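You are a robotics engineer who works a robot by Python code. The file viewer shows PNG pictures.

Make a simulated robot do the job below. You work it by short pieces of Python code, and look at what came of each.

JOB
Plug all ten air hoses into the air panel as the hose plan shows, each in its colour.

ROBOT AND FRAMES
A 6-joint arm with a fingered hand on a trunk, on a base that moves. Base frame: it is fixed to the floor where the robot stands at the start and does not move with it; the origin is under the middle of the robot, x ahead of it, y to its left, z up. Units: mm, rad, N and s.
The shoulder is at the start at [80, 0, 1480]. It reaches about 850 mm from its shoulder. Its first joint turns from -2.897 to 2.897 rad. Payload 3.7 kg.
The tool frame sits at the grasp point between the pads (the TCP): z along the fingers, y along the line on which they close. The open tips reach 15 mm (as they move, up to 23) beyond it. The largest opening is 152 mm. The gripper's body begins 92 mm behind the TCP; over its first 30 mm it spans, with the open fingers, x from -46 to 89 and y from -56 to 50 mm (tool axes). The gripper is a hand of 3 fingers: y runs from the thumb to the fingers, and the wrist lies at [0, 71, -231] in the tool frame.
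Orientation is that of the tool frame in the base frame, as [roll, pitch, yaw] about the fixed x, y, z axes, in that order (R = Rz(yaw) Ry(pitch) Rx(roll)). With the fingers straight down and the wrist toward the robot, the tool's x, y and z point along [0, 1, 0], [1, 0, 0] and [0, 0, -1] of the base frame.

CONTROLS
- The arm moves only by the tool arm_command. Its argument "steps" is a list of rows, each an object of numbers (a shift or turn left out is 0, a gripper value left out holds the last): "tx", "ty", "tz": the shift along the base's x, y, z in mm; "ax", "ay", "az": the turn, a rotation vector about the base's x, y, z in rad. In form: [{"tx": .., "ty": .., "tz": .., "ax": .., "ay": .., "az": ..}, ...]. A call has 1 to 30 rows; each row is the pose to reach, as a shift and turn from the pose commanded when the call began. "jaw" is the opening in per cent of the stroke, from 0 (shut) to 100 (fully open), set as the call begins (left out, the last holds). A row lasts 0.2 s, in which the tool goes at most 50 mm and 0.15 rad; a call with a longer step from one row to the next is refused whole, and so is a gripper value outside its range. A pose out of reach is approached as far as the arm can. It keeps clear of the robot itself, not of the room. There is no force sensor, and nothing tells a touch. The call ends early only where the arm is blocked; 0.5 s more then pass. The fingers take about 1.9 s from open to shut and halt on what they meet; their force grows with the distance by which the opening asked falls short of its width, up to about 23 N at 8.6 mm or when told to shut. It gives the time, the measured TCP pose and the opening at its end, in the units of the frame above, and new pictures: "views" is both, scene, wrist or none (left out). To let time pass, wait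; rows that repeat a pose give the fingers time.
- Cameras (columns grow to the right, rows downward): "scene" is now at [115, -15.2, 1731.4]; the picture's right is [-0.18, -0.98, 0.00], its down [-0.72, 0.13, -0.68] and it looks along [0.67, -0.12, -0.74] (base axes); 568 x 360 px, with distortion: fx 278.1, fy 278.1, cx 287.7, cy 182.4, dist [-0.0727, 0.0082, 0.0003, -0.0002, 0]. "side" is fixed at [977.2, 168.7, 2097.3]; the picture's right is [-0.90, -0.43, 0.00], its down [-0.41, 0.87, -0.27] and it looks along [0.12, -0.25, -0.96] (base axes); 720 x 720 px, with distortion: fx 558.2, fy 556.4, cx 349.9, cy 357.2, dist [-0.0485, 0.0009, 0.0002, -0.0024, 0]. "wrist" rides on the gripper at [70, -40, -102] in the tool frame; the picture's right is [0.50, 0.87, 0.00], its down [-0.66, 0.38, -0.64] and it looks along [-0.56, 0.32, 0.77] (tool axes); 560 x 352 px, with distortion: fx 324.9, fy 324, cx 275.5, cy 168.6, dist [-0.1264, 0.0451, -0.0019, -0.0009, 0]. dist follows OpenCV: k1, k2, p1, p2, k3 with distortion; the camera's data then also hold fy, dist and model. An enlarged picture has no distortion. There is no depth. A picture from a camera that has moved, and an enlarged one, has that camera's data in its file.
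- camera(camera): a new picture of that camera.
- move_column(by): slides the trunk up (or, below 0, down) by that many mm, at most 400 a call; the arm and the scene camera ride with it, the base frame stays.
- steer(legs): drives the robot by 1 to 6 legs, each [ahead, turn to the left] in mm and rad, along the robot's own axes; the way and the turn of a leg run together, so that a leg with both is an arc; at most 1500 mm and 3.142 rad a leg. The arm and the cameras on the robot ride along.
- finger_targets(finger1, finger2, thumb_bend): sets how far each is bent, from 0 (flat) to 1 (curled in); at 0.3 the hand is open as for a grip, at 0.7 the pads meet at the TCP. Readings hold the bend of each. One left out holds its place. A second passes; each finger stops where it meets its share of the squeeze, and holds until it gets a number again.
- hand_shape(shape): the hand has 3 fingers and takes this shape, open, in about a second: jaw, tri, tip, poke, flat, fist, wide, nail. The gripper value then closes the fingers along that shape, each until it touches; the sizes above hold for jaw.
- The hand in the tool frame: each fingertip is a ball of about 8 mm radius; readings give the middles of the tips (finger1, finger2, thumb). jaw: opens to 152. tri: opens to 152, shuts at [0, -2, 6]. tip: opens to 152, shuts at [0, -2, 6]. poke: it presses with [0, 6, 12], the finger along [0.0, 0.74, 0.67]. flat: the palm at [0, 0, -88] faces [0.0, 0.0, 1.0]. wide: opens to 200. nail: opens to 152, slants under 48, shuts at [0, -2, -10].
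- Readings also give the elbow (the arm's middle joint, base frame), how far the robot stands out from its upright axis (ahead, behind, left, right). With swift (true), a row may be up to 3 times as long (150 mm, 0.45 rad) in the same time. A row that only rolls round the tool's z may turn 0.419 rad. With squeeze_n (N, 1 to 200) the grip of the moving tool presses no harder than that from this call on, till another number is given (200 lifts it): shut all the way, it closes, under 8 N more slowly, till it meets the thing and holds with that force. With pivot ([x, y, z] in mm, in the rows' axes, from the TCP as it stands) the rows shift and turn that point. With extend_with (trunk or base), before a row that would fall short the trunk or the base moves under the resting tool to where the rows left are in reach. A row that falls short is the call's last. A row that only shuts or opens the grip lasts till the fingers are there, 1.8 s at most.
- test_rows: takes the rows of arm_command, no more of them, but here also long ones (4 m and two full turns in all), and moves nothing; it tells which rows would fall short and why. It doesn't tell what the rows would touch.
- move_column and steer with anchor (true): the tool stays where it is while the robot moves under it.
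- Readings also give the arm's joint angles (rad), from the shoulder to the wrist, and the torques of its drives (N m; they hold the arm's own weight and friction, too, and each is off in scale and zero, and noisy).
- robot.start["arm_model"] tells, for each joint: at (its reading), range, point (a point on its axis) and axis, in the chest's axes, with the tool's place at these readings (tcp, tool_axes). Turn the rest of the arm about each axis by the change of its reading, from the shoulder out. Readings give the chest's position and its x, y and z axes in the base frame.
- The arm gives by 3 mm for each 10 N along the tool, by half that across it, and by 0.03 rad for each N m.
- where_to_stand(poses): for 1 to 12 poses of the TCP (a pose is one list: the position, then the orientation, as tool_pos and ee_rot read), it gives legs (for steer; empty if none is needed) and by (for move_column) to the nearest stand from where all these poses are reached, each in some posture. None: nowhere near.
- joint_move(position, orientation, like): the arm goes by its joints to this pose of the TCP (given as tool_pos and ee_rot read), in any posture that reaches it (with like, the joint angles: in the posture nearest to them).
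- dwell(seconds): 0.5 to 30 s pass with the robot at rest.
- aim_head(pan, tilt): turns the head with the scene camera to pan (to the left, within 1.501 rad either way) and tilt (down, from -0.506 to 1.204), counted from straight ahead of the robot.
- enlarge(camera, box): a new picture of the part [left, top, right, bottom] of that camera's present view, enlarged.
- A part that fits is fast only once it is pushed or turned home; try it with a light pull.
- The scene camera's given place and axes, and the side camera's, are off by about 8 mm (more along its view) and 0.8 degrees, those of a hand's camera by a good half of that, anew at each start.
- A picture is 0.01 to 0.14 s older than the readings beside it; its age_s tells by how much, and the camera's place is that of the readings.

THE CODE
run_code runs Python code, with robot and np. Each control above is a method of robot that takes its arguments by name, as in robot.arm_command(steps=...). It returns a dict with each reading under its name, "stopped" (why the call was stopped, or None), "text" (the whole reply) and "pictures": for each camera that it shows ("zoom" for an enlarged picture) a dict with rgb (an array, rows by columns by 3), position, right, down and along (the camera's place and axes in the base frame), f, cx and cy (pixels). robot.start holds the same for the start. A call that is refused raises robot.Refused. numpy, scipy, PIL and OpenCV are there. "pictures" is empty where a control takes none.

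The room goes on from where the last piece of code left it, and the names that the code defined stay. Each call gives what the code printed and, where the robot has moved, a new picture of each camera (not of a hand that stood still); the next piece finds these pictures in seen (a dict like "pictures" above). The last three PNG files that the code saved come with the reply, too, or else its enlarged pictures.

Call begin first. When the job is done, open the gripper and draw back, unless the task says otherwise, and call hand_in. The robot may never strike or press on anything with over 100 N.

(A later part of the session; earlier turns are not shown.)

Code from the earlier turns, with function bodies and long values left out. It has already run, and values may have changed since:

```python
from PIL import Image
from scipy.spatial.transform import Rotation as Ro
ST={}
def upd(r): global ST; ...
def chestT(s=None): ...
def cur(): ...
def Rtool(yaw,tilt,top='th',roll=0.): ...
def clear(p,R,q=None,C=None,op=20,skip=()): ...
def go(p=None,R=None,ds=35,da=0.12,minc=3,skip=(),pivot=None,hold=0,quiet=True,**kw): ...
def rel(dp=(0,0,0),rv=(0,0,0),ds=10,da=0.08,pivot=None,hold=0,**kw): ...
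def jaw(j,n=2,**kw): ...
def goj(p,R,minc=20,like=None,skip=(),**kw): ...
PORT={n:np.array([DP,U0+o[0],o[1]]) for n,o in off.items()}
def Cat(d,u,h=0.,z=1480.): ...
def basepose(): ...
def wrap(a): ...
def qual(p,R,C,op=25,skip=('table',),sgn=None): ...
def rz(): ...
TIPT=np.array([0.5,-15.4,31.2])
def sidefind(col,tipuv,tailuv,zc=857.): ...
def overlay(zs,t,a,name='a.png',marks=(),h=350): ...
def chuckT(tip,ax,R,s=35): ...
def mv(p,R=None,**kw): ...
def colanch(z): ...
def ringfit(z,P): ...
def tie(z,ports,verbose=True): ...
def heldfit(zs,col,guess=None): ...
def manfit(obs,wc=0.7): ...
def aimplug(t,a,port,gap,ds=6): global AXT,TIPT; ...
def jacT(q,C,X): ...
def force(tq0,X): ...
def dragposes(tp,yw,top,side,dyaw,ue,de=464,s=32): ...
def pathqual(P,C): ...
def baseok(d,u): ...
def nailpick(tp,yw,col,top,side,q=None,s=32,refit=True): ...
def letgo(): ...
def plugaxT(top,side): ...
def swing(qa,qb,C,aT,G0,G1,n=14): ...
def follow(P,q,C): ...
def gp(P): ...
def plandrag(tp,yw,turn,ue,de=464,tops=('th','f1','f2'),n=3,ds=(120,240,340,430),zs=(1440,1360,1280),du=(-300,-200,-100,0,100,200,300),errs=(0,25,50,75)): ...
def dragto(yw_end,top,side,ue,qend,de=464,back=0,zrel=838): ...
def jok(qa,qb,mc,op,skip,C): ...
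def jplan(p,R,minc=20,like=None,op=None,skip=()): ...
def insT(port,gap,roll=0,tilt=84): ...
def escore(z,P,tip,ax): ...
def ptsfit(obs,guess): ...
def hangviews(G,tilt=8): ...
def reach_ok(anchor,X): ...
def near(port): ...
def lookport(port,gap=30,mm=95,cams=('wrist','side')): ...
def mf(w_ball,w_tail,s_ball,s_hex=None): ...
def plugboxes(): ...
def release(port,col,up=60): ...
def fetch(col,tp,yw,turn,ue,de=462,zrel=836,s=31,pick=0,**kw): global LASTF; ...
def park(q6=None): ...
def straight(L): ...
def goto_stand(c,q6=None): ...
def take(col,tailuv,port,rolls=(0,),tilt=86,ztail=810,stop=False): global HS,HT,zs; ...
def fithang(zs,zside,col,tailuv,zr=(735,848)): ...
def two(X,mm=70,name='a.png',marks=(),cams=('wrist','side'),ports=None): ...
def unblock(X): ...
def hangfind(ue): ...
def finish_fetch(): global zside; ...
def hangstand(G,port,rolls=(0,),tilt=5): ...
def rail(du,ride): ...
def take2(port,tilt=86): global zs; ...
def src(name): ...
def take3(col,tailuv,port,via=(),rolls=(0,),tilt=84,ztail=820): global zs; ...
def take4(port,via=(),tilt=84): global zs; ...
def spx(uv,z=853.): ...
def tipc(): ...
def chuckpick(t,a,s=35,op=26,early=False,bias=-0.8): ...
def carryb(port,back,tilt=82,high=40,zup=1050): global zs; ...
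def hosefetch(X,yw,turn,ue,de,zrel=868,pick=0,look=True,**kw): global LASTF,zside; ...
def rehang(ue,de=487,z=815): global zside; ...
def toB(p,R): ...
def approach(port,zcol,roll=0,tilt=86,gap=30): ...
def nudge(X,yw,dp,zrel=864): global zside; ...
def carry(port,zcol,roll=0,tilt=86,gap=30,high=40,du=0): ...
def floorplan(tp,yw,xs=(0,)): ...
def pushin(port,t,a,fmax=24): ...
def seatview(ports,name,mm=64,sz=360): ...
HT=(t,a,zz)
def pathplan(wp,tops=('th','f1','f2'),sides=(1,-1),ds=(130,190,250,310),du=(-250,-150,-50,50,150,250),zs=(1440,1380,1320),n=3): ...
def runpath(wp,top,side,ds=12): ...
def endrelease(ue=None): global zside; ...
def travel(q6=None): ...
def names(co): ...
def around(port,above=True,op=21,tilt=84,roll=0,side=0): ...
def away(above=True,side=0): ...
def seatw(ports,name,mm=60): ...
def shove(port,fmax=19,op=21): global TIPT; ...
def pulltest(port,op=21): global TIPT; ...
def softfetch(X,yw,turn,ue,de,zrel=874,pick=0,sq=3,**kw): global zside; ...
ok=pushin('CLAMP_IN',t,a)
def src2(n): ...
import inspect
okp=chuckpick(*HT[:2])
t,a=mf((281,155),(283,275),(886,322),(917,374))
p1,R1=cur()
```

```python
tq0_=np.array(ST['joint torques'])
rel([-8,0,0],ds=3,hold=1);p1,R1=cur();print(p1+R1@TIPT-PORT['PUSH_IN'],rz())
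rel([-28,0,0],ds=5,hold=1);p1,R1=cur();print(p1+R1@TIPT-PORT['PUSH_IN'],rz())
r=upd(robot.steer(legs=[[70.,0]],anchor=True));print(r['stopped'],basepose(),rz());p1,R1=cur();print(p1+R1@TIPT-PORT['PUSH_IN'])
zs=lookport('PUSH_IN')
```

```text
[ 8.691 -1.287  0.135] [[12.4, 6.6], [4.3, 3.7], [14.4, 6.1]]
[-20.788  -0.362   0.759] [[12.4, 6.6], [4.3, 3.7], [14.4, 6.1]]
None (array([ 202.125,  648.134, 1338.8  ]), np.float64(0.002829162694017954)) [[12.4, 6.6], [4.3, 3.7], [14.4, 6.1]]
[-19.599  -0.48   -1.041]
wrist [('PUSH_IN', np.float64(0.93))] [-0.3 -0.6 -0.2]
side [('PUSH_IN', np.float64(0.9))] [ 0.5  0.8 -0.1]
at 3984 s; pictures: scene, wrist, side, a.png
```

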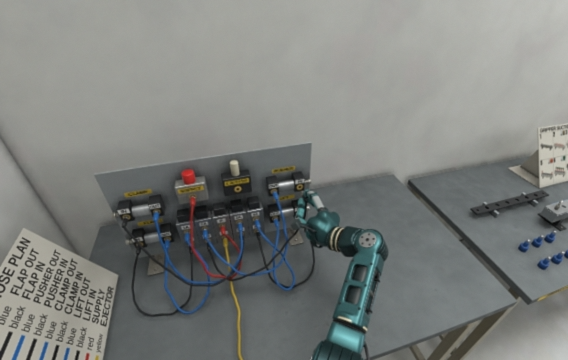

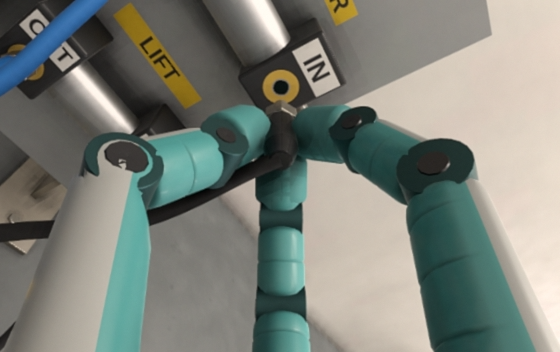

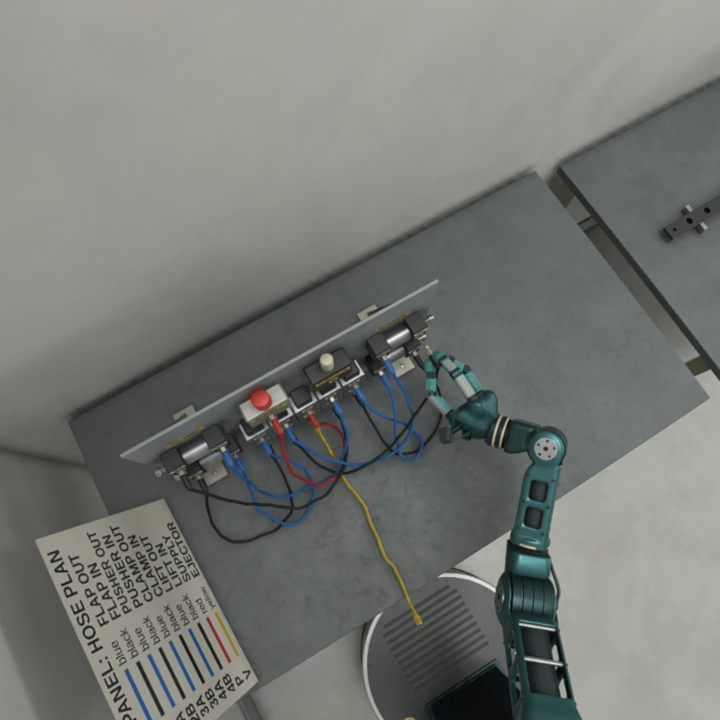

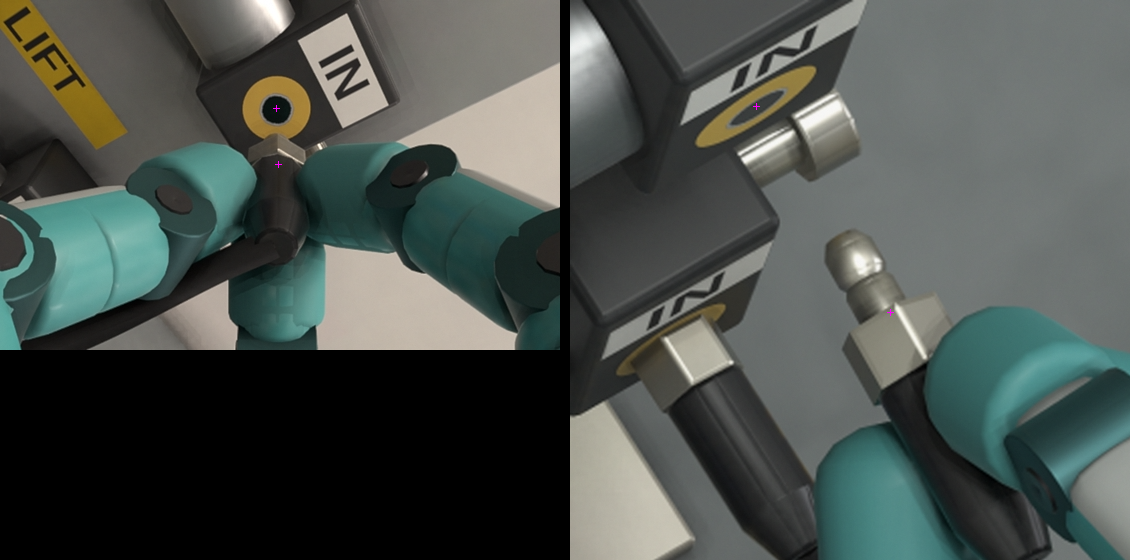

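```python
t,a=mf((277,143),(277,246),(853,258),(884,312))
ok=pushin('PUSH_IN',t,a);print(ok,rz())
if ok: release('PUSH_IN','black');park(0)
else: zs=lookport('PUSH_IN',gap=5)
```

```text
tip [ 922.8  414.  1105.2] dir [-2.3 -0.2] s 34.3 off [-0.1 -2.5 -3.9] rel tool 5.5 res [-0.   0.3 -0.6 -0.8 -0.1  0.2  0.4  0.6]
BLOCKED [(-3.4, -1), (0.7, -3), (2.2, 1), (3.6, 5), (3.8, 10), (4.4, 11), (4.6, 15)]
False [[9.3, 6.4], [1.8, 5.7], [8.6, 8.1]]
wrist [('PUSH_IN', np.float64(0.69))] [0.2 0.4 0.4]
side [('PUSH_IN', np.float64(0.88))] [ 0.5  0.9 -0.1]
at 3995 s; pictures: scene, wrist, side, a.png
```

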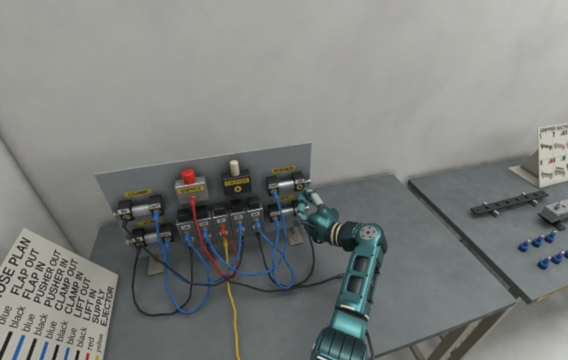

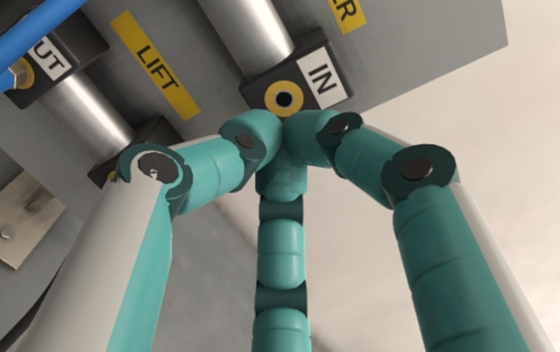

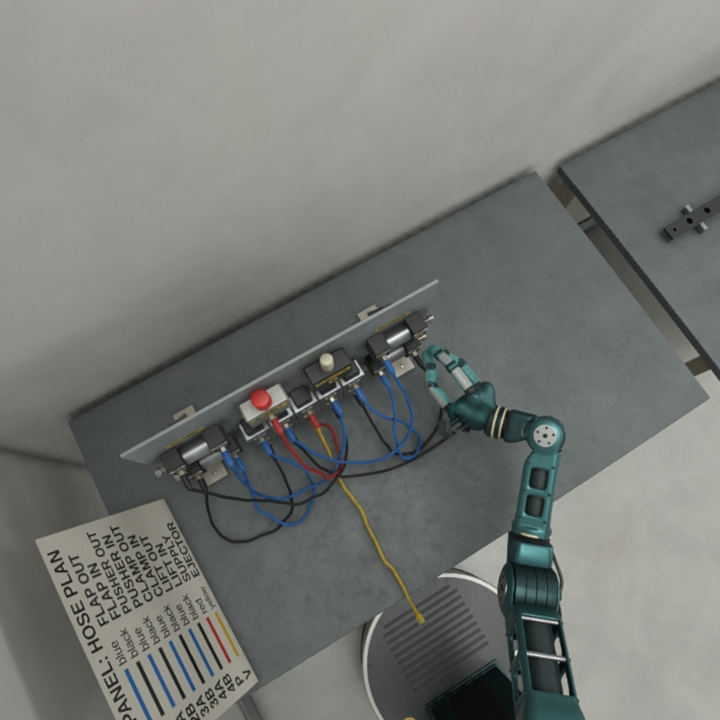

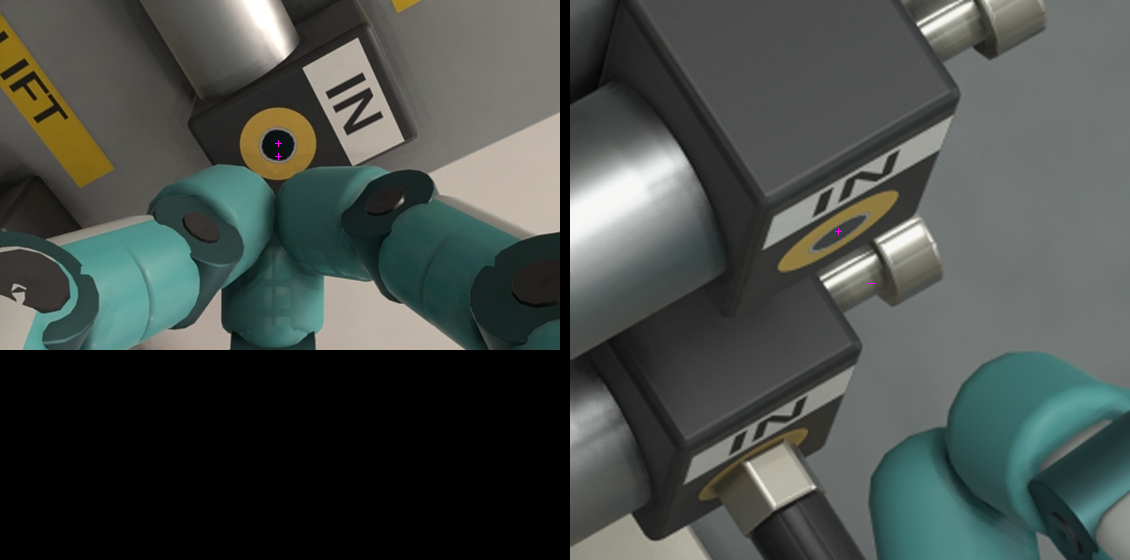

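```python
jaw(22,n=2);rel([-60,0,40],ds=15);park(0)
z=robot.enlarge(camera='side',box=[280,330,520,570]);Image.fromarray(z['pictures']['zoom']['rgb']).save('a.png')
```

```text
at 4003 s; pictures: scene, wrist, side, a.png
```

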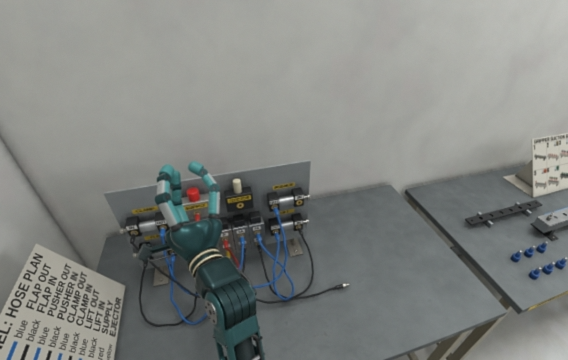

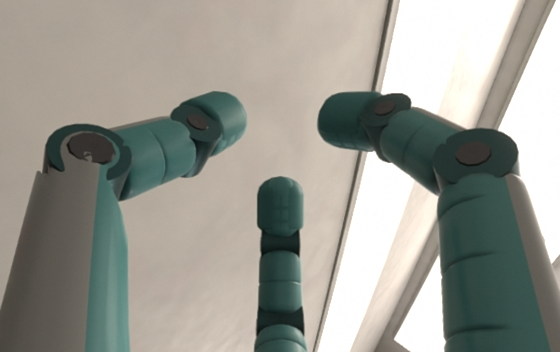

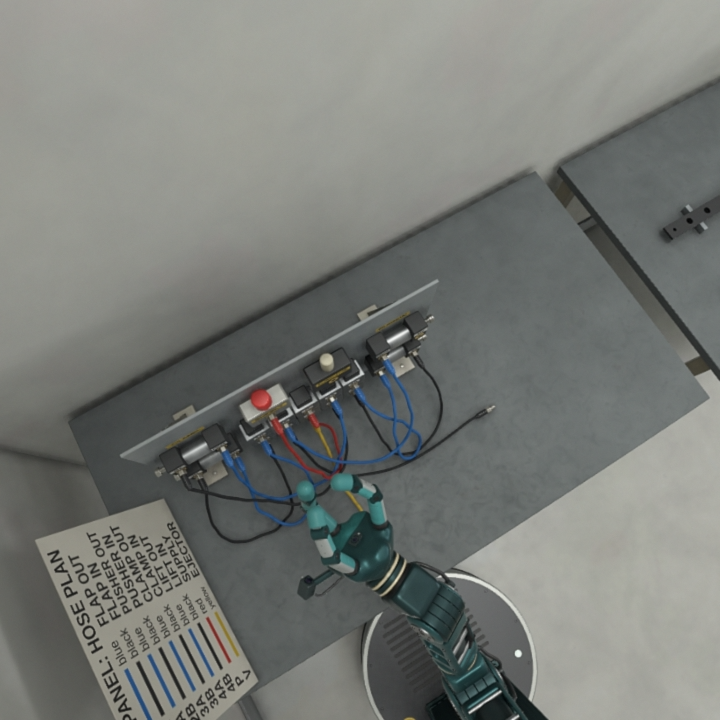

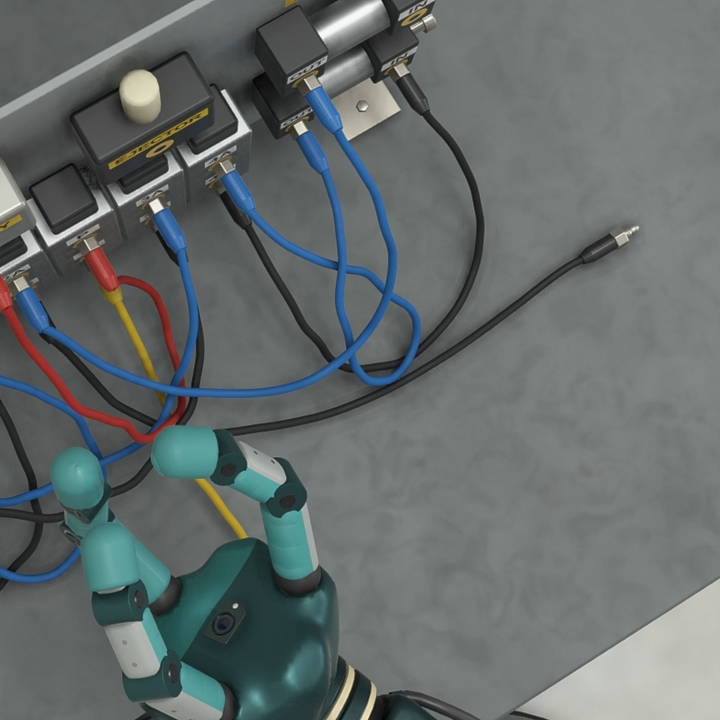

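```python
tp,yw,sc=sidefind('black',(492.7,406),(474,416.7));print(tp,yw,sc)
turn=wrap(np.radians(190-yw))*180/np.pi;print(turn)
pl=plandrag(tp,yw,turn,595,de=472,n=8)
```

```text
[771.317 288.758 857.   ] -89.84939448653316 0.88
-80.15060551346679
(0.3, 'th', 1, -5, (340, 142, 0, 1360), 210)
(0.26, 'th', 1, -5, (240, 142, 0, 1360), 110)
(0.26, 'f1', -1, -30, (340, 642, 0, 1440), 210)
(0.26, 'th', 1, -5, (340, 742, 0, 1360), 210)
(0.3, 'th', 1, -5, (430, 742, 0, 1360), 300)
(0.08, 'th', 1, -55, (240, 242, 0, 1440), 110)
(0.08, 'th', 1, -55, (340, 242, 0, 1440), 210)
(0.15, 'th', 1, -30, (120, 142, 0, 1280), 0)
at 4003 s; pictures: 3183_zoom.png
```

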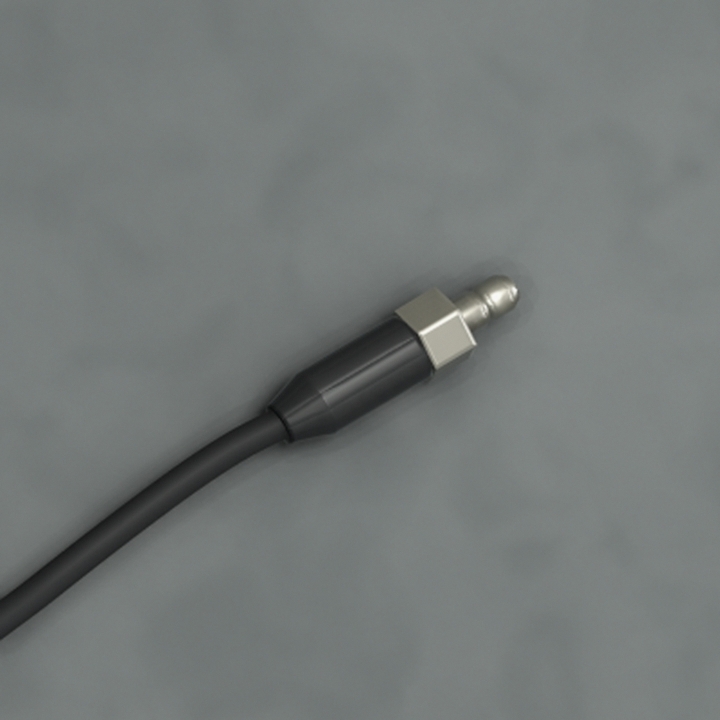

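```python
pl=plandrag(tp,yw,turn,595,de=472,n=0,ds=(120,160,200),du=(-300,-200,-100,0,100,200),zs=(1440,1360,1300,1240))
for i,o in enumerate(pl):
    if o[6]==0 and i<60:print(i,o[1:7])
```

```text
0 (0.2, 'th', 1, -30, (120, 142, 0, 1300), 0)
1 (0.2, 'th', 1, -30, (200, 142, 0, 1360), 0)
6 (0.07, 'th', 1, -55, (200, 242, 0, 1440), 0)
8 (0.15, 'th', 1, -30, (160, 142, 0, 1360), 0)
9 (0.07, 'th', 1, -55, (160, 242, 0, 1440), 0)
12 (0.2, 'th', 1, -5, (200, 142, 0, 1300), 0)
13 (0.11, 'th', 1, -30, (160, 142, 0, 1300), 0)
14 (0.24, 'f2', -1, -5, (200, 442, 0, 1360), 0)
15 (0.16, 'th', 1, -5, (160, 142, 0, 1240), 0)
18 (0.06, 'th', 1, -30, (120, 142, 0, 1240), 0)
19 (0.09, 'th', 1, -5, (200, 142, 0, 1240), 0)
22 (0.09, 'th', 1, -5, (120, 142, 0, 1360), 0)
25 (0.13, 'f2', -1, -5, (160, 442, 0, 1300), 0)
33 (0.07, 'f2', -1, -5, (120, 342, 0, 1300), 0)
36 (0.06, 'f2', -1, -5, (200, 442, 0, 1300), 0)
at 4003 s; pictures: none, as the robot has not moved
```

```python
fetch('black',tp,yw,turn,595,de=474,ds=(120,),du=(-300,),zs=(1300,))
```

```text
(0.2, 'th', 1, -30, (120, 142, 0, 1300), 0)
(0.11, 'f1', -1, -5, (202, 650, 0, 1300), 72)
base [ 127.  139. 1437.] -0.1
wrist fit [-2.   0.1  0. ] -0.7 0.78
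tips [857.1 857.  857.4] [[13.9, -10.9], [13.5, -10.6], [18.8, -9.5]]
at edge [[13.9, -10.9], [13.5, -10.6], [18.2, -11.2]]
at 4062 s; pictures: scene, wrist, side, a.png, c.png
```

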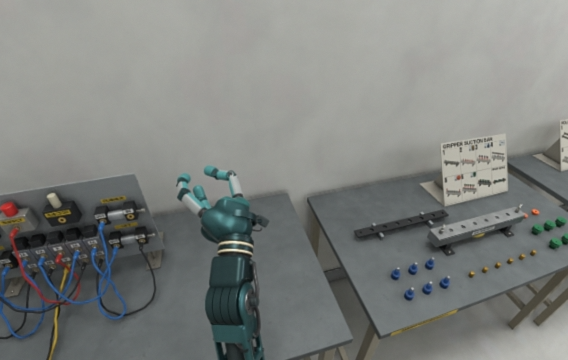

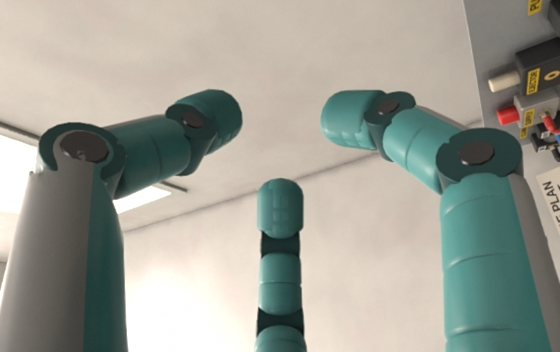

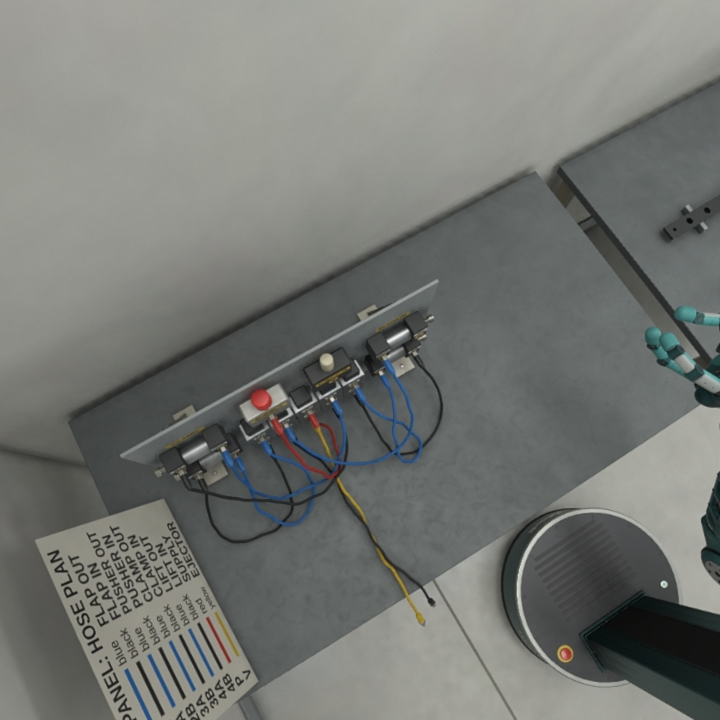

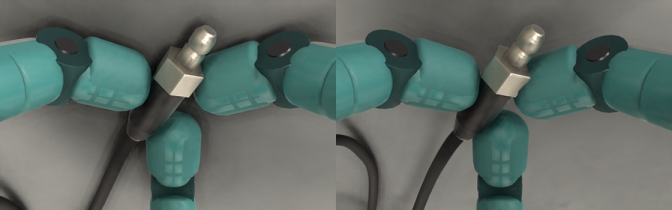

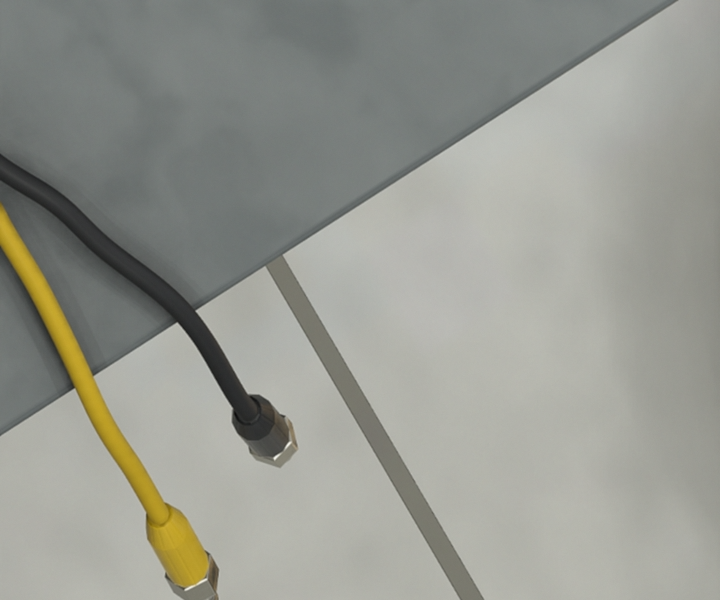

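```python
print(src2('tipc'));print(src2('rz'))
take('black',(249,409),'PUSH_IN',rolls=(0,),tilt=84,ztail=830,stop=True)
```

```text
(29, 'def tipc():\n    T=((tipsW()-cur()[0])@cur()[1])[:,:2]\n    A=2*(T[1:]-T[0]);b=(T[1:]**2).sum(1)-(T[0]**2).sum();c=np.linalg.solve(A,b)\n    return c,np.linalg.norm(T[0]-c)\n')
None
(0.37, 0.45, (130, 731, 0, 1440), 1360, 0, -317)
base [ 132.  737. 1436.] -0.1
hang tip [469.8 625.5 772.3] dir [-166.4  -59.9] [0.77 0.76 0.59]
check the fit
at 4081 s; pictures: scene, wrist, side, c.png
```

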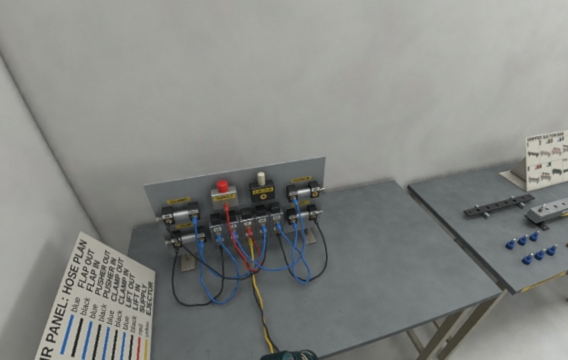

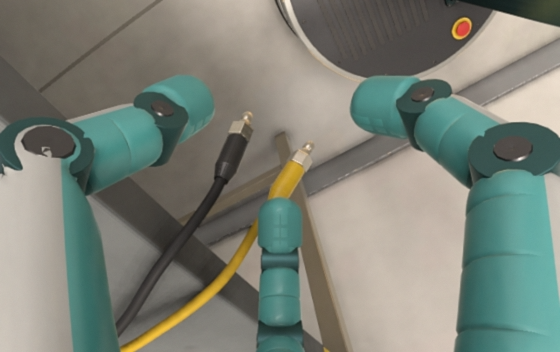

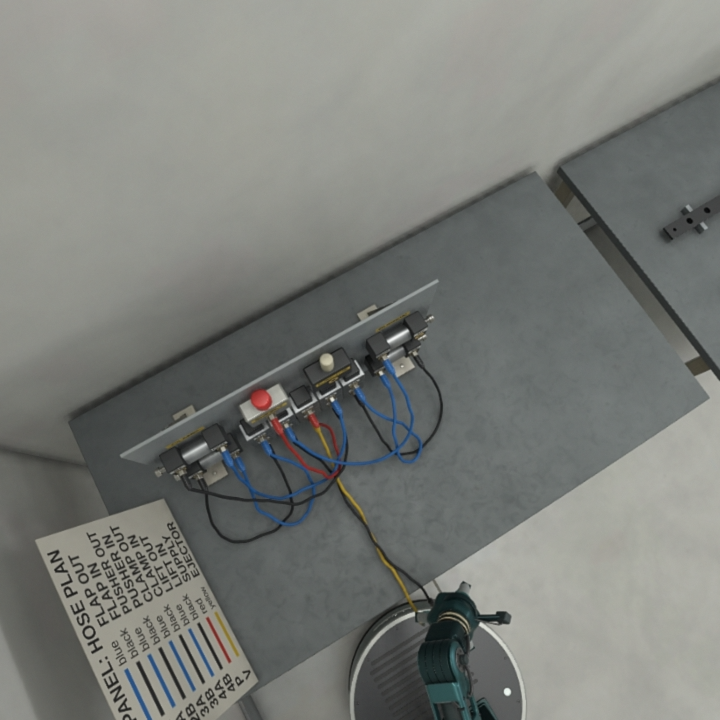

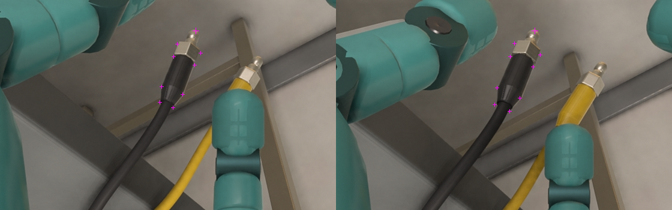

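```python
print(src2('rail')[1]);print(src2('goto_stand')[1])
for (d_,u_,h_) in [(132,737,0),(205,737,0),(205,737,-15),(205,737,-30),(205,650,0),(130,420,0),(170,500,0),(205,560,0)]:
    print((d_,u_,h_),[round(float(min(qual(*insT('PUSH_IN',g,0,tl),Cat(d_,u_,h_,zc))[0] for g in (90,-30) for tl in (78,92))),2) for zc in (1420,1360,1300,1240)],baseok(d_,u_))
```

```text
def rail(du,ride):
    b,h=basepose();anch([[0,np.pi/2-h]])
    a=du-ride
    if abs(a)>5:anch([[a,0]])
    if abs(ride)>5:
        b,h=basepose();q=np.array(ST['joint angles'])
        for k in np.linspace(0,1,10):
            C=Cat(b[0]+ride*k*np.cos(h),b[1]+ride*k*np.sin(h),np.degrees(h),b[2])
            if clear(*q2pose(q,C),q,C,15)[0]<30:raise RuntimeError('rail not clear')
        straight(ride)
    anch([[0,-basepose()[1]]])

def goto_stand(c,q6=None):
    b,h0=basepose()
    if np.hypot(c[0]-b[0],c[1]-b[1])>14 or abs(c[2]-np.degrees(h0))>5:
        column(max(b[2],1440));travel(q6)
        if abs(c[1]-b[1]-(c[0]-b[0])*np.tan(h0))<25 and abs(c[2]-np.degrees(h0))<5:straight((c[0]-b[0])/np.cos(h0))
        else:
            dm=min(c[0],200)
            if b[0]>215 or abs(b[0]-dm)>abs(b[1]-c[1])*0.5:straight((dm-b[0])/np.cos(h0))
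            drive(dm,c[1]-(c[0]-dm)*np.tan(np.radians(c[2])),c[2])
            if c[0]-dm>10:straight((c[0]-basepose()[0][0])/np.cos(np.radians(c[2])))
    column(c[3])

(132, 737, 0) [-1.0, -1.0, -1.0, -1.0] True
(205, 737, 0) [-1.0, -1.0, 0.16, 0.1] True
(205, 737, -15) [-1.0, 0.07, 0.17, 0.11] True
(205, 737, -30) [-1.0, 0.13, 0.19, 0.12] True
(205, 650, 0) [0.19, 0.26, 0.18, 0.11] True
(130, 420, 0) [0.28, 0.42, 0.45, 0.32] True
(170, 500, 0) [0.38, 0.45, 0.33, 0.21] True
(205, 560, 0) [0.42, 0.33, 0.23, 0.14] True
at 4081 s; pictures: none, as the robot has not moved
```

```python
code=src2('chuckpick')[1].replace("for i in range(2):","for i in range(4):").replace("if -3.3<c[1]<1.6 and abs(c[0])<3.3 and r<13:good=True;break","if min(x[0] for x in rz())>9.6 and max(x[0] for x in rz())<14.2 and r<13:good=True;break")
open('lib42.py','w').write(code);exec(code)
okp=chuckpick(*HT[:2]);print(okp)
```

```text
tilt 4 misalign 26
 grip [[12.0, 6.2], [12.7, 5.5], [10.9, 5.6]] [-0.4  1. ] 11.9
[[12.0, 6.2], [12.7, 5.5], [10.8, 5.7]] 7.6
True
at 4093 s; pictures: scene, wrist, side, b.png
```

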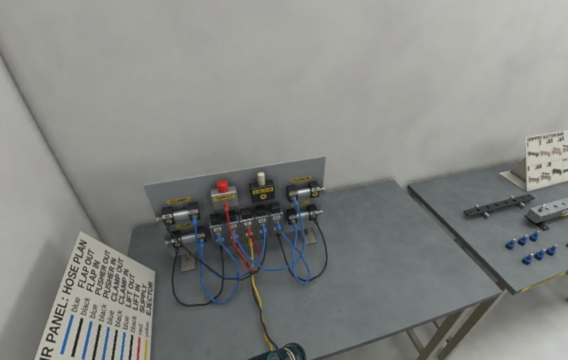

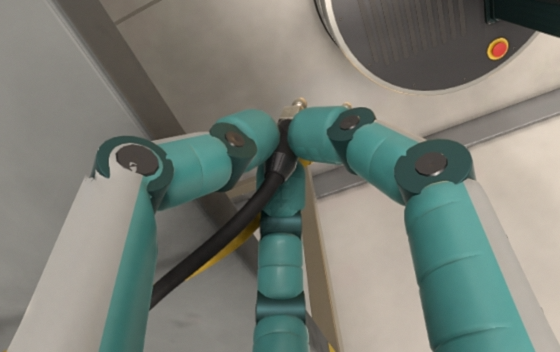

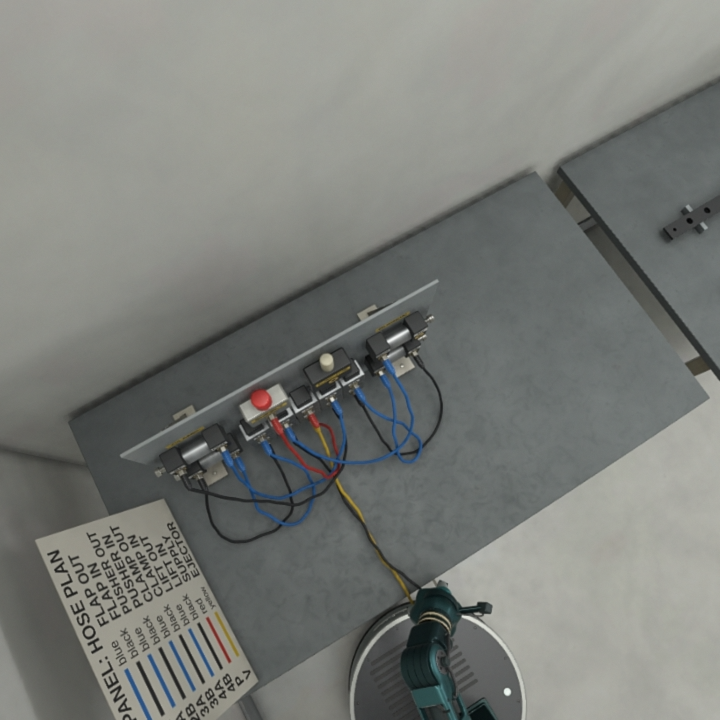

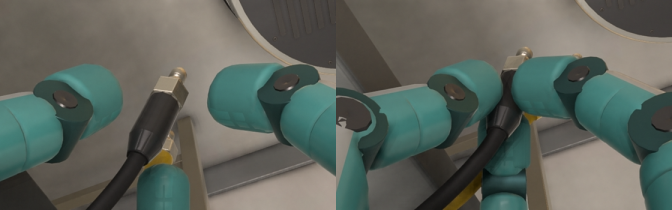

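```python
p0_=cur()[0];Rv=Rtool(180,3,'f1')
go([500,p0_[1]-5,905],Rv,ds=14,da=0.06,minc=0);go([540,p0_[1]-20,965],Rv,ds=16)
R_=Rtool(0,76,'f1');goj(np.array([650,560,1040.]),R_,ds=22,da=0.1);print(rz())
go([720,490,1065],R_,ds=14);print(rz())
r=upd(robot.steer(legs=[[0,-0.7],[95,0],[0,0.3]],anchor=True));print(r['stopped'],basepose(),rz(),cur()[0])
b_,h_=basepose()
print([round(float(min(qual(*insT('PUSH_IN',g,0,tl),Cat(b_[0],b_[1],np.degrees(h_),zc))[0] for g in (90,-30) for tl in (78,92))),2) for zc in (1420,1360,1300,1240)])
```

```text
[[11.1, 5.2], [12.7, 5.5], [10.5, 5.0]]
[[11.1, 5.2], [12.7, 5.5], [10.5, 5.0]]
None (array([ 203.869,  672.797, 1440.4  ]), np.float64(-0.4013365517787673)) [[11.1, 5.2], [12.7, 5.5], [10.5, 5.0]] [ 722.018  491.653 1063.9  ]
[0.18, 0.28, 0.2, 0.13]
at 4118 s; pictures: scene, wrist, side
```

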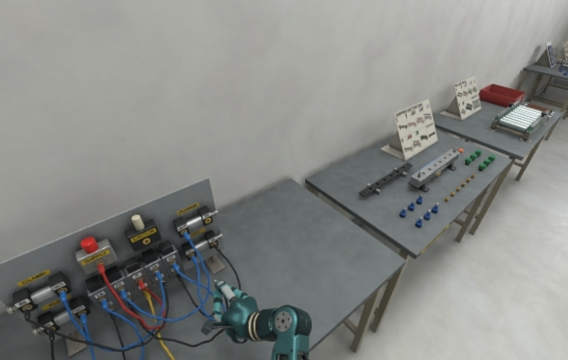

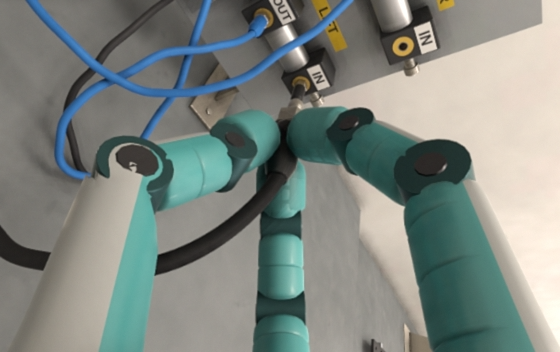

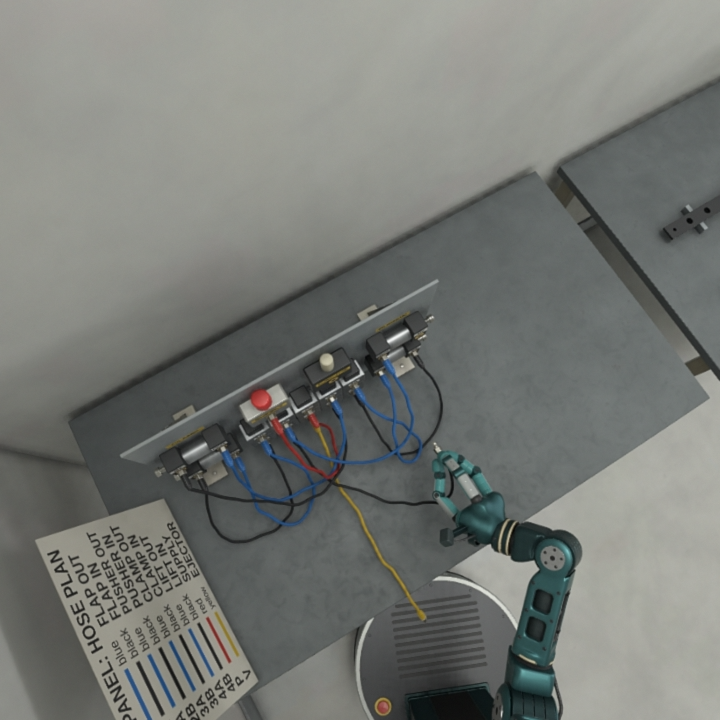

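```python
colanch(1350);go([790,440,1092],Rtool(0,74,'f1'),ds=14)
approach('PUSH_IN',1350,0,74,30);zs=lookport('PUSH_IN')
```

```text
[[12.0, 5.6], [12.7, 5.5], [10.5, 5.0]] [ 0.244  0.649  0.     1.456  1.    -1.679  0.332]
wrist [('PUSH_IN', np.float64(1.0))] [-1.2 -1.9 -0.9]
side [('PUSH_IN', np.float64(0.9))] [ 0.5  0.8 -0.1]
at 4125 s; pictures: scene, wrist, side, a.png
```

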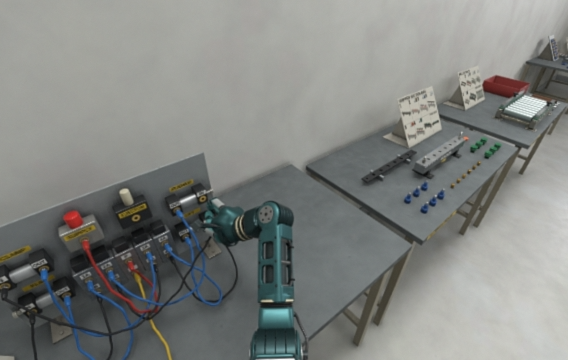

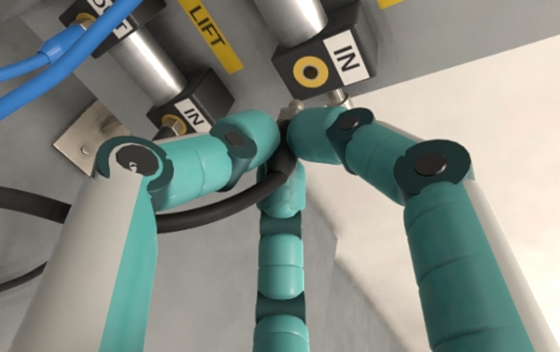

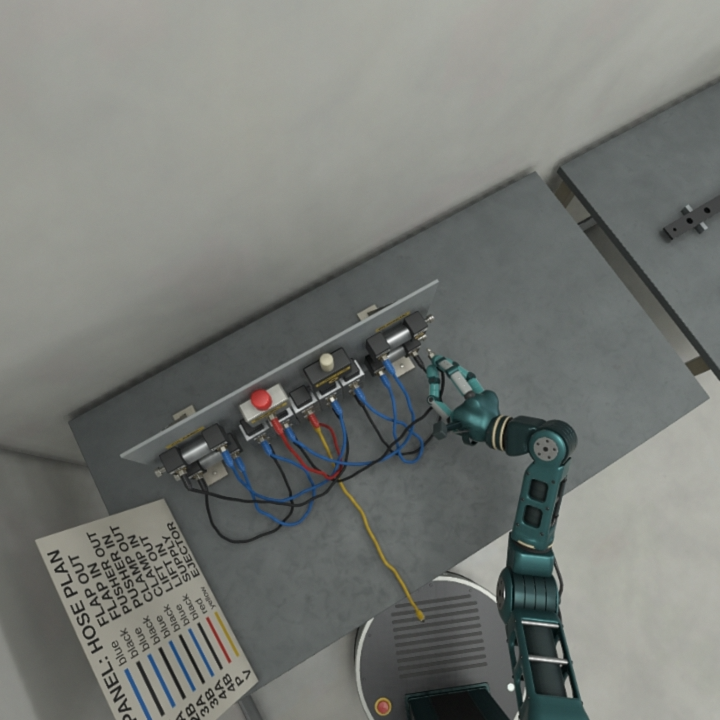

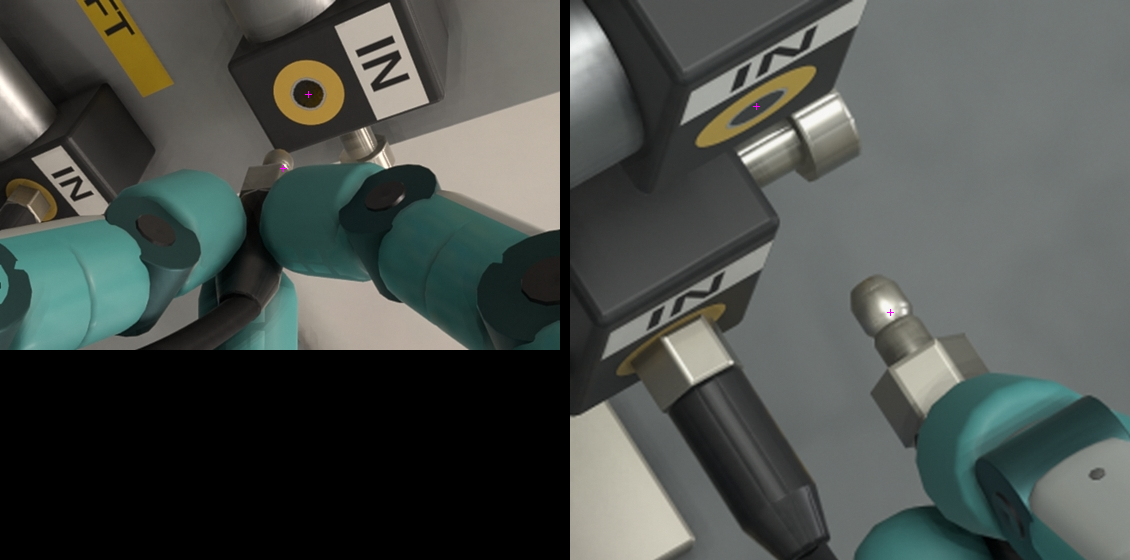

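```python
t,a=mf((278,163),(243,306),(880,303),(914,359))
p0_,R0_=cur();k_=np.cross(a,[1.,0,0]);Rn_=Ro.from_rotvec(k_/np.linalg.norm(k_)*np.arccos(a[0])).as_matrix()@R0_;TT_=R0_.T@(t-p0_)
print([round(float(qual(PORT['PUSH_IN']+[g,0,0]-Rn_@TT_,Rn_,chestT())[0]),2) for g in (-6,15,35,45)])
```

```text
tip [ 915.6  414.  1102.9] dir [-0.3 -4.1] s 40.3 off [0.  1.6 0.4] rel tool 11.7 res [ 0.1  0.1 -0.5 -0.3  0.  -0.2  0.5  0.5]
[0.43, 0.45, 0.41, 0.37]
at 4125 s; pictures: none, as the robot has not moved
```

```python
ok=pushin('PUSH_IN',t,a);print(ok,rz())
if ok: release('PUSH_IN','black');park(0)
else: zs=lookport('PUSH_IN',gap=5)
```

```text
push [(-1.5, -1), (3.1, 1), (5.0, 3), (4.1, 5), (6.1, 6), (9.8, 6), (9.8, 9), (10.8, 12), (12.2, 17), (16.8, 13), (17.1, 18), (17.3, 21), (18.4, 25)] lat [-0.3  0. ] [-0.  -1.6]
pull [(17.2, 7), (16.9, 1), (15.1, -1), (14.9, -5), (15.6, -9)]
again [(16.1, 0), (15.9, 7), (16.1, 8), (16.3, 14), (16.6, 16), (17.0, 23), (16.5, 12)]
True [[11.0, 5.3], [12.7, 5.5], [10.2, 6.1]]
at 4158 s; pictures: scene, wrist, side, c.png
```

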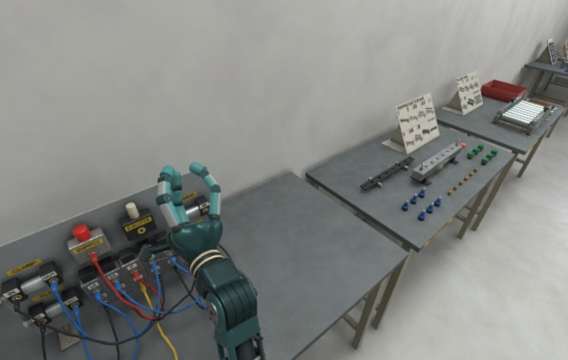

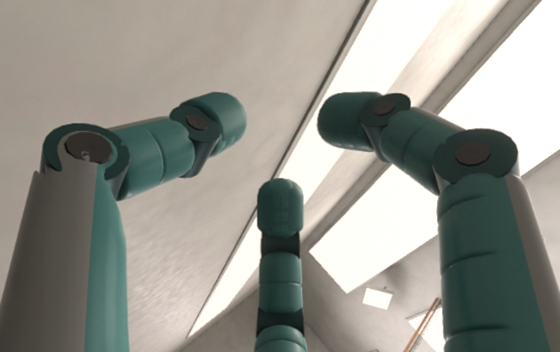

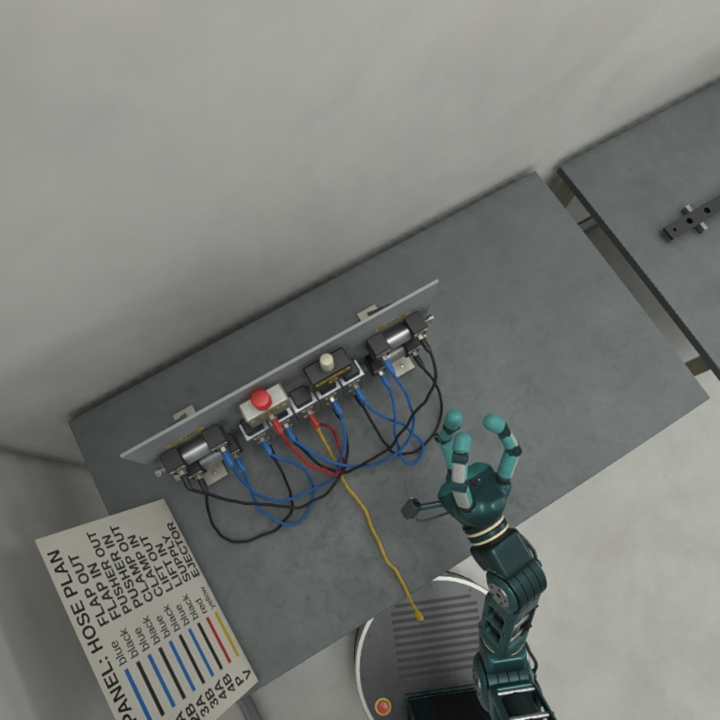

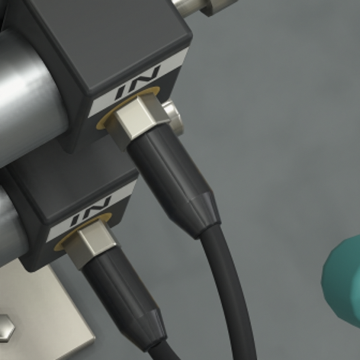

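```python
zside=hangfind(668)
```

```text
at 4158 s; pictures: c.png
```

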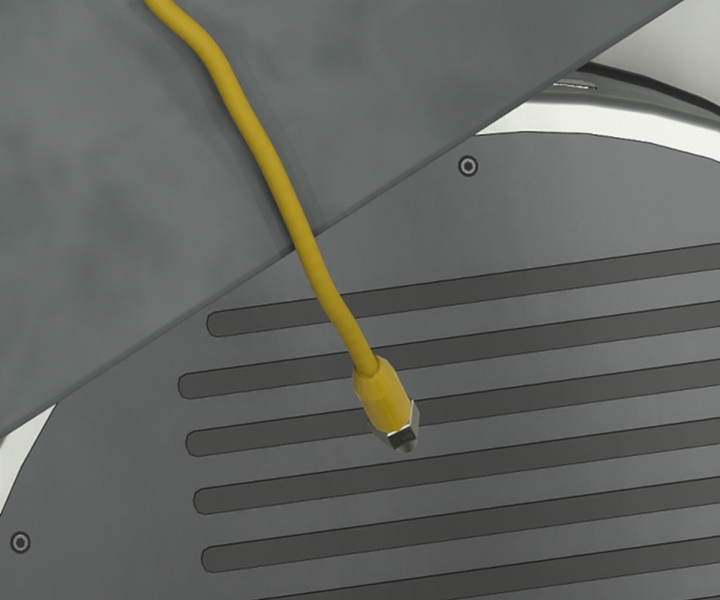

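```python
take('yellow',(368,367),'EJ',rolls=(0,),tilt=80,ztail=825,stop=True)
t,a=HT[:2]
for tilt in (4,8,12,16,20,25,30):
    R=Rtool(180,tilt,'f1');p,_=chuckT(t,a,R,35);p=p+R[:,1]*2
    print(tilt,np.round(p,1),clear(p,R,op=35),round(float(min(qual(p+dp,R,chestT())[0] for dp in ([0,0,0],[-22,0,25],[0,0,45]))),3))
```

```text
(0.38, 0.34, (130, 767, 0, 1440), 1300, 0, 0)
base [ 129.  767. 1442.] 0.3
hang tip [453.2 667.2 763.8] dir [178.5 -51. ] [0.78 0.74 0.68]
check the fit
4 [474.6 668.3 797.1] (20.7, 'table', 15) 0.45
8 [475.  668.3 797.1] (17.0, 'table', 16) 0.45
12 [475.4 668.3 797.1] (13.0, 'table', 16) 0.45
16 [475.9 668.3 797.1] (9.0, 'table', 17) 0.45
20 [476.3 668.3 797. ] (3.4, 'table', 17) 0.45
25 [476.8 668.3 796.9] (-3.5, 'table', 17) 0.45
30 [477.3 668.3 796.7] (-9.1, 'table', 17) 0.374
at 4179 s; pictures: scene, wrist, side, c.png
```

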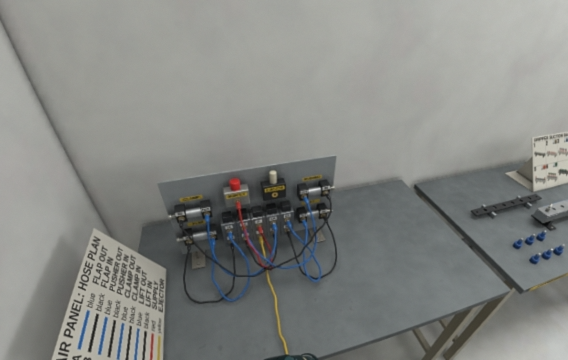

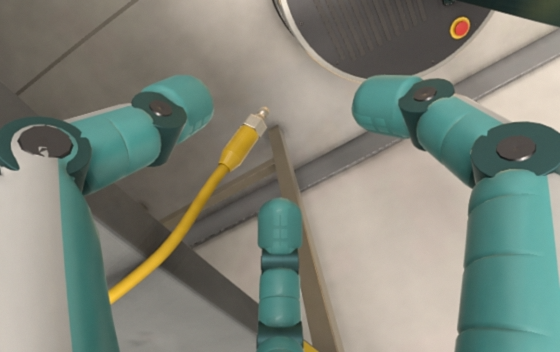

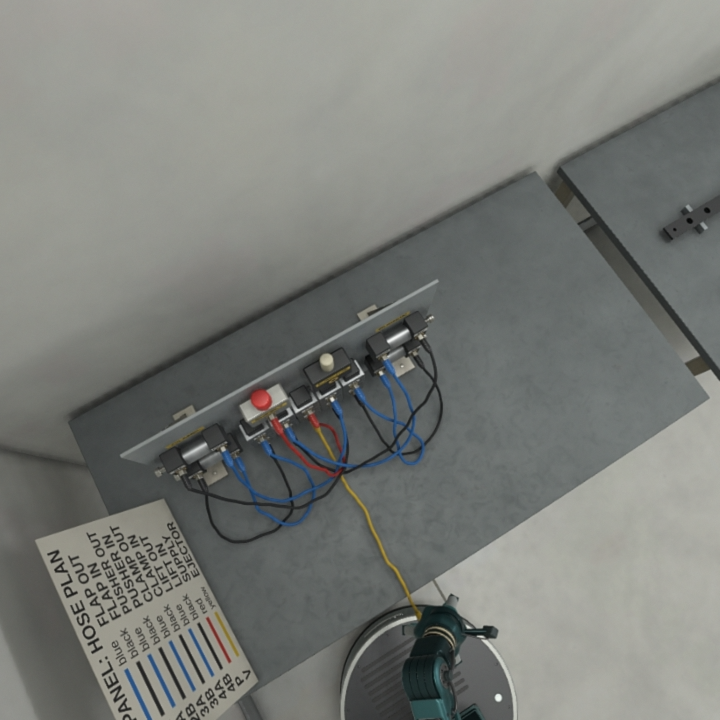

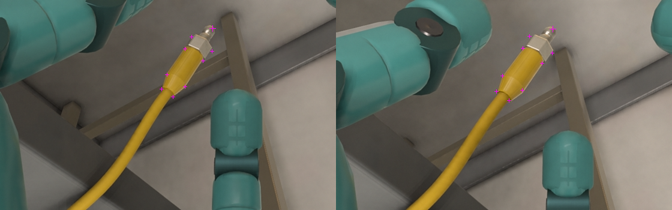

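```python
okp=chuckpick(*HT[:2]);print(okp)
b_,h_=basepose()
for d_ in (b_[0],165,200):
  print([round(float(min(qual(*insT('EJ',g,0,tl),Cat(d_,b_[1],np.degrees(h_),zc))[0] for g in (90,-32) for tl in (72,86))),2) for zc in (1440,1400,1360,1300,1240)])
```

```text
tilt 18 misalign 21
 grip [[13.8, 4.8], [12.4, 5.1], [10.5, 4.6]] [0.8 1.7] 12.3
[[13.8, 4.8], [11.7, 4.8], [10.5, 4.6]] 10.5
True
[-0.01, 0.17, 0.24, 0.21, 0.13]
[0.26, 0.3, 0.23, 0.14, 0.06]
[0.31, 0.24, 0.17, 0.08, 0.0]
at 4188 s; pictures: scene, wrist, side, b.png
```

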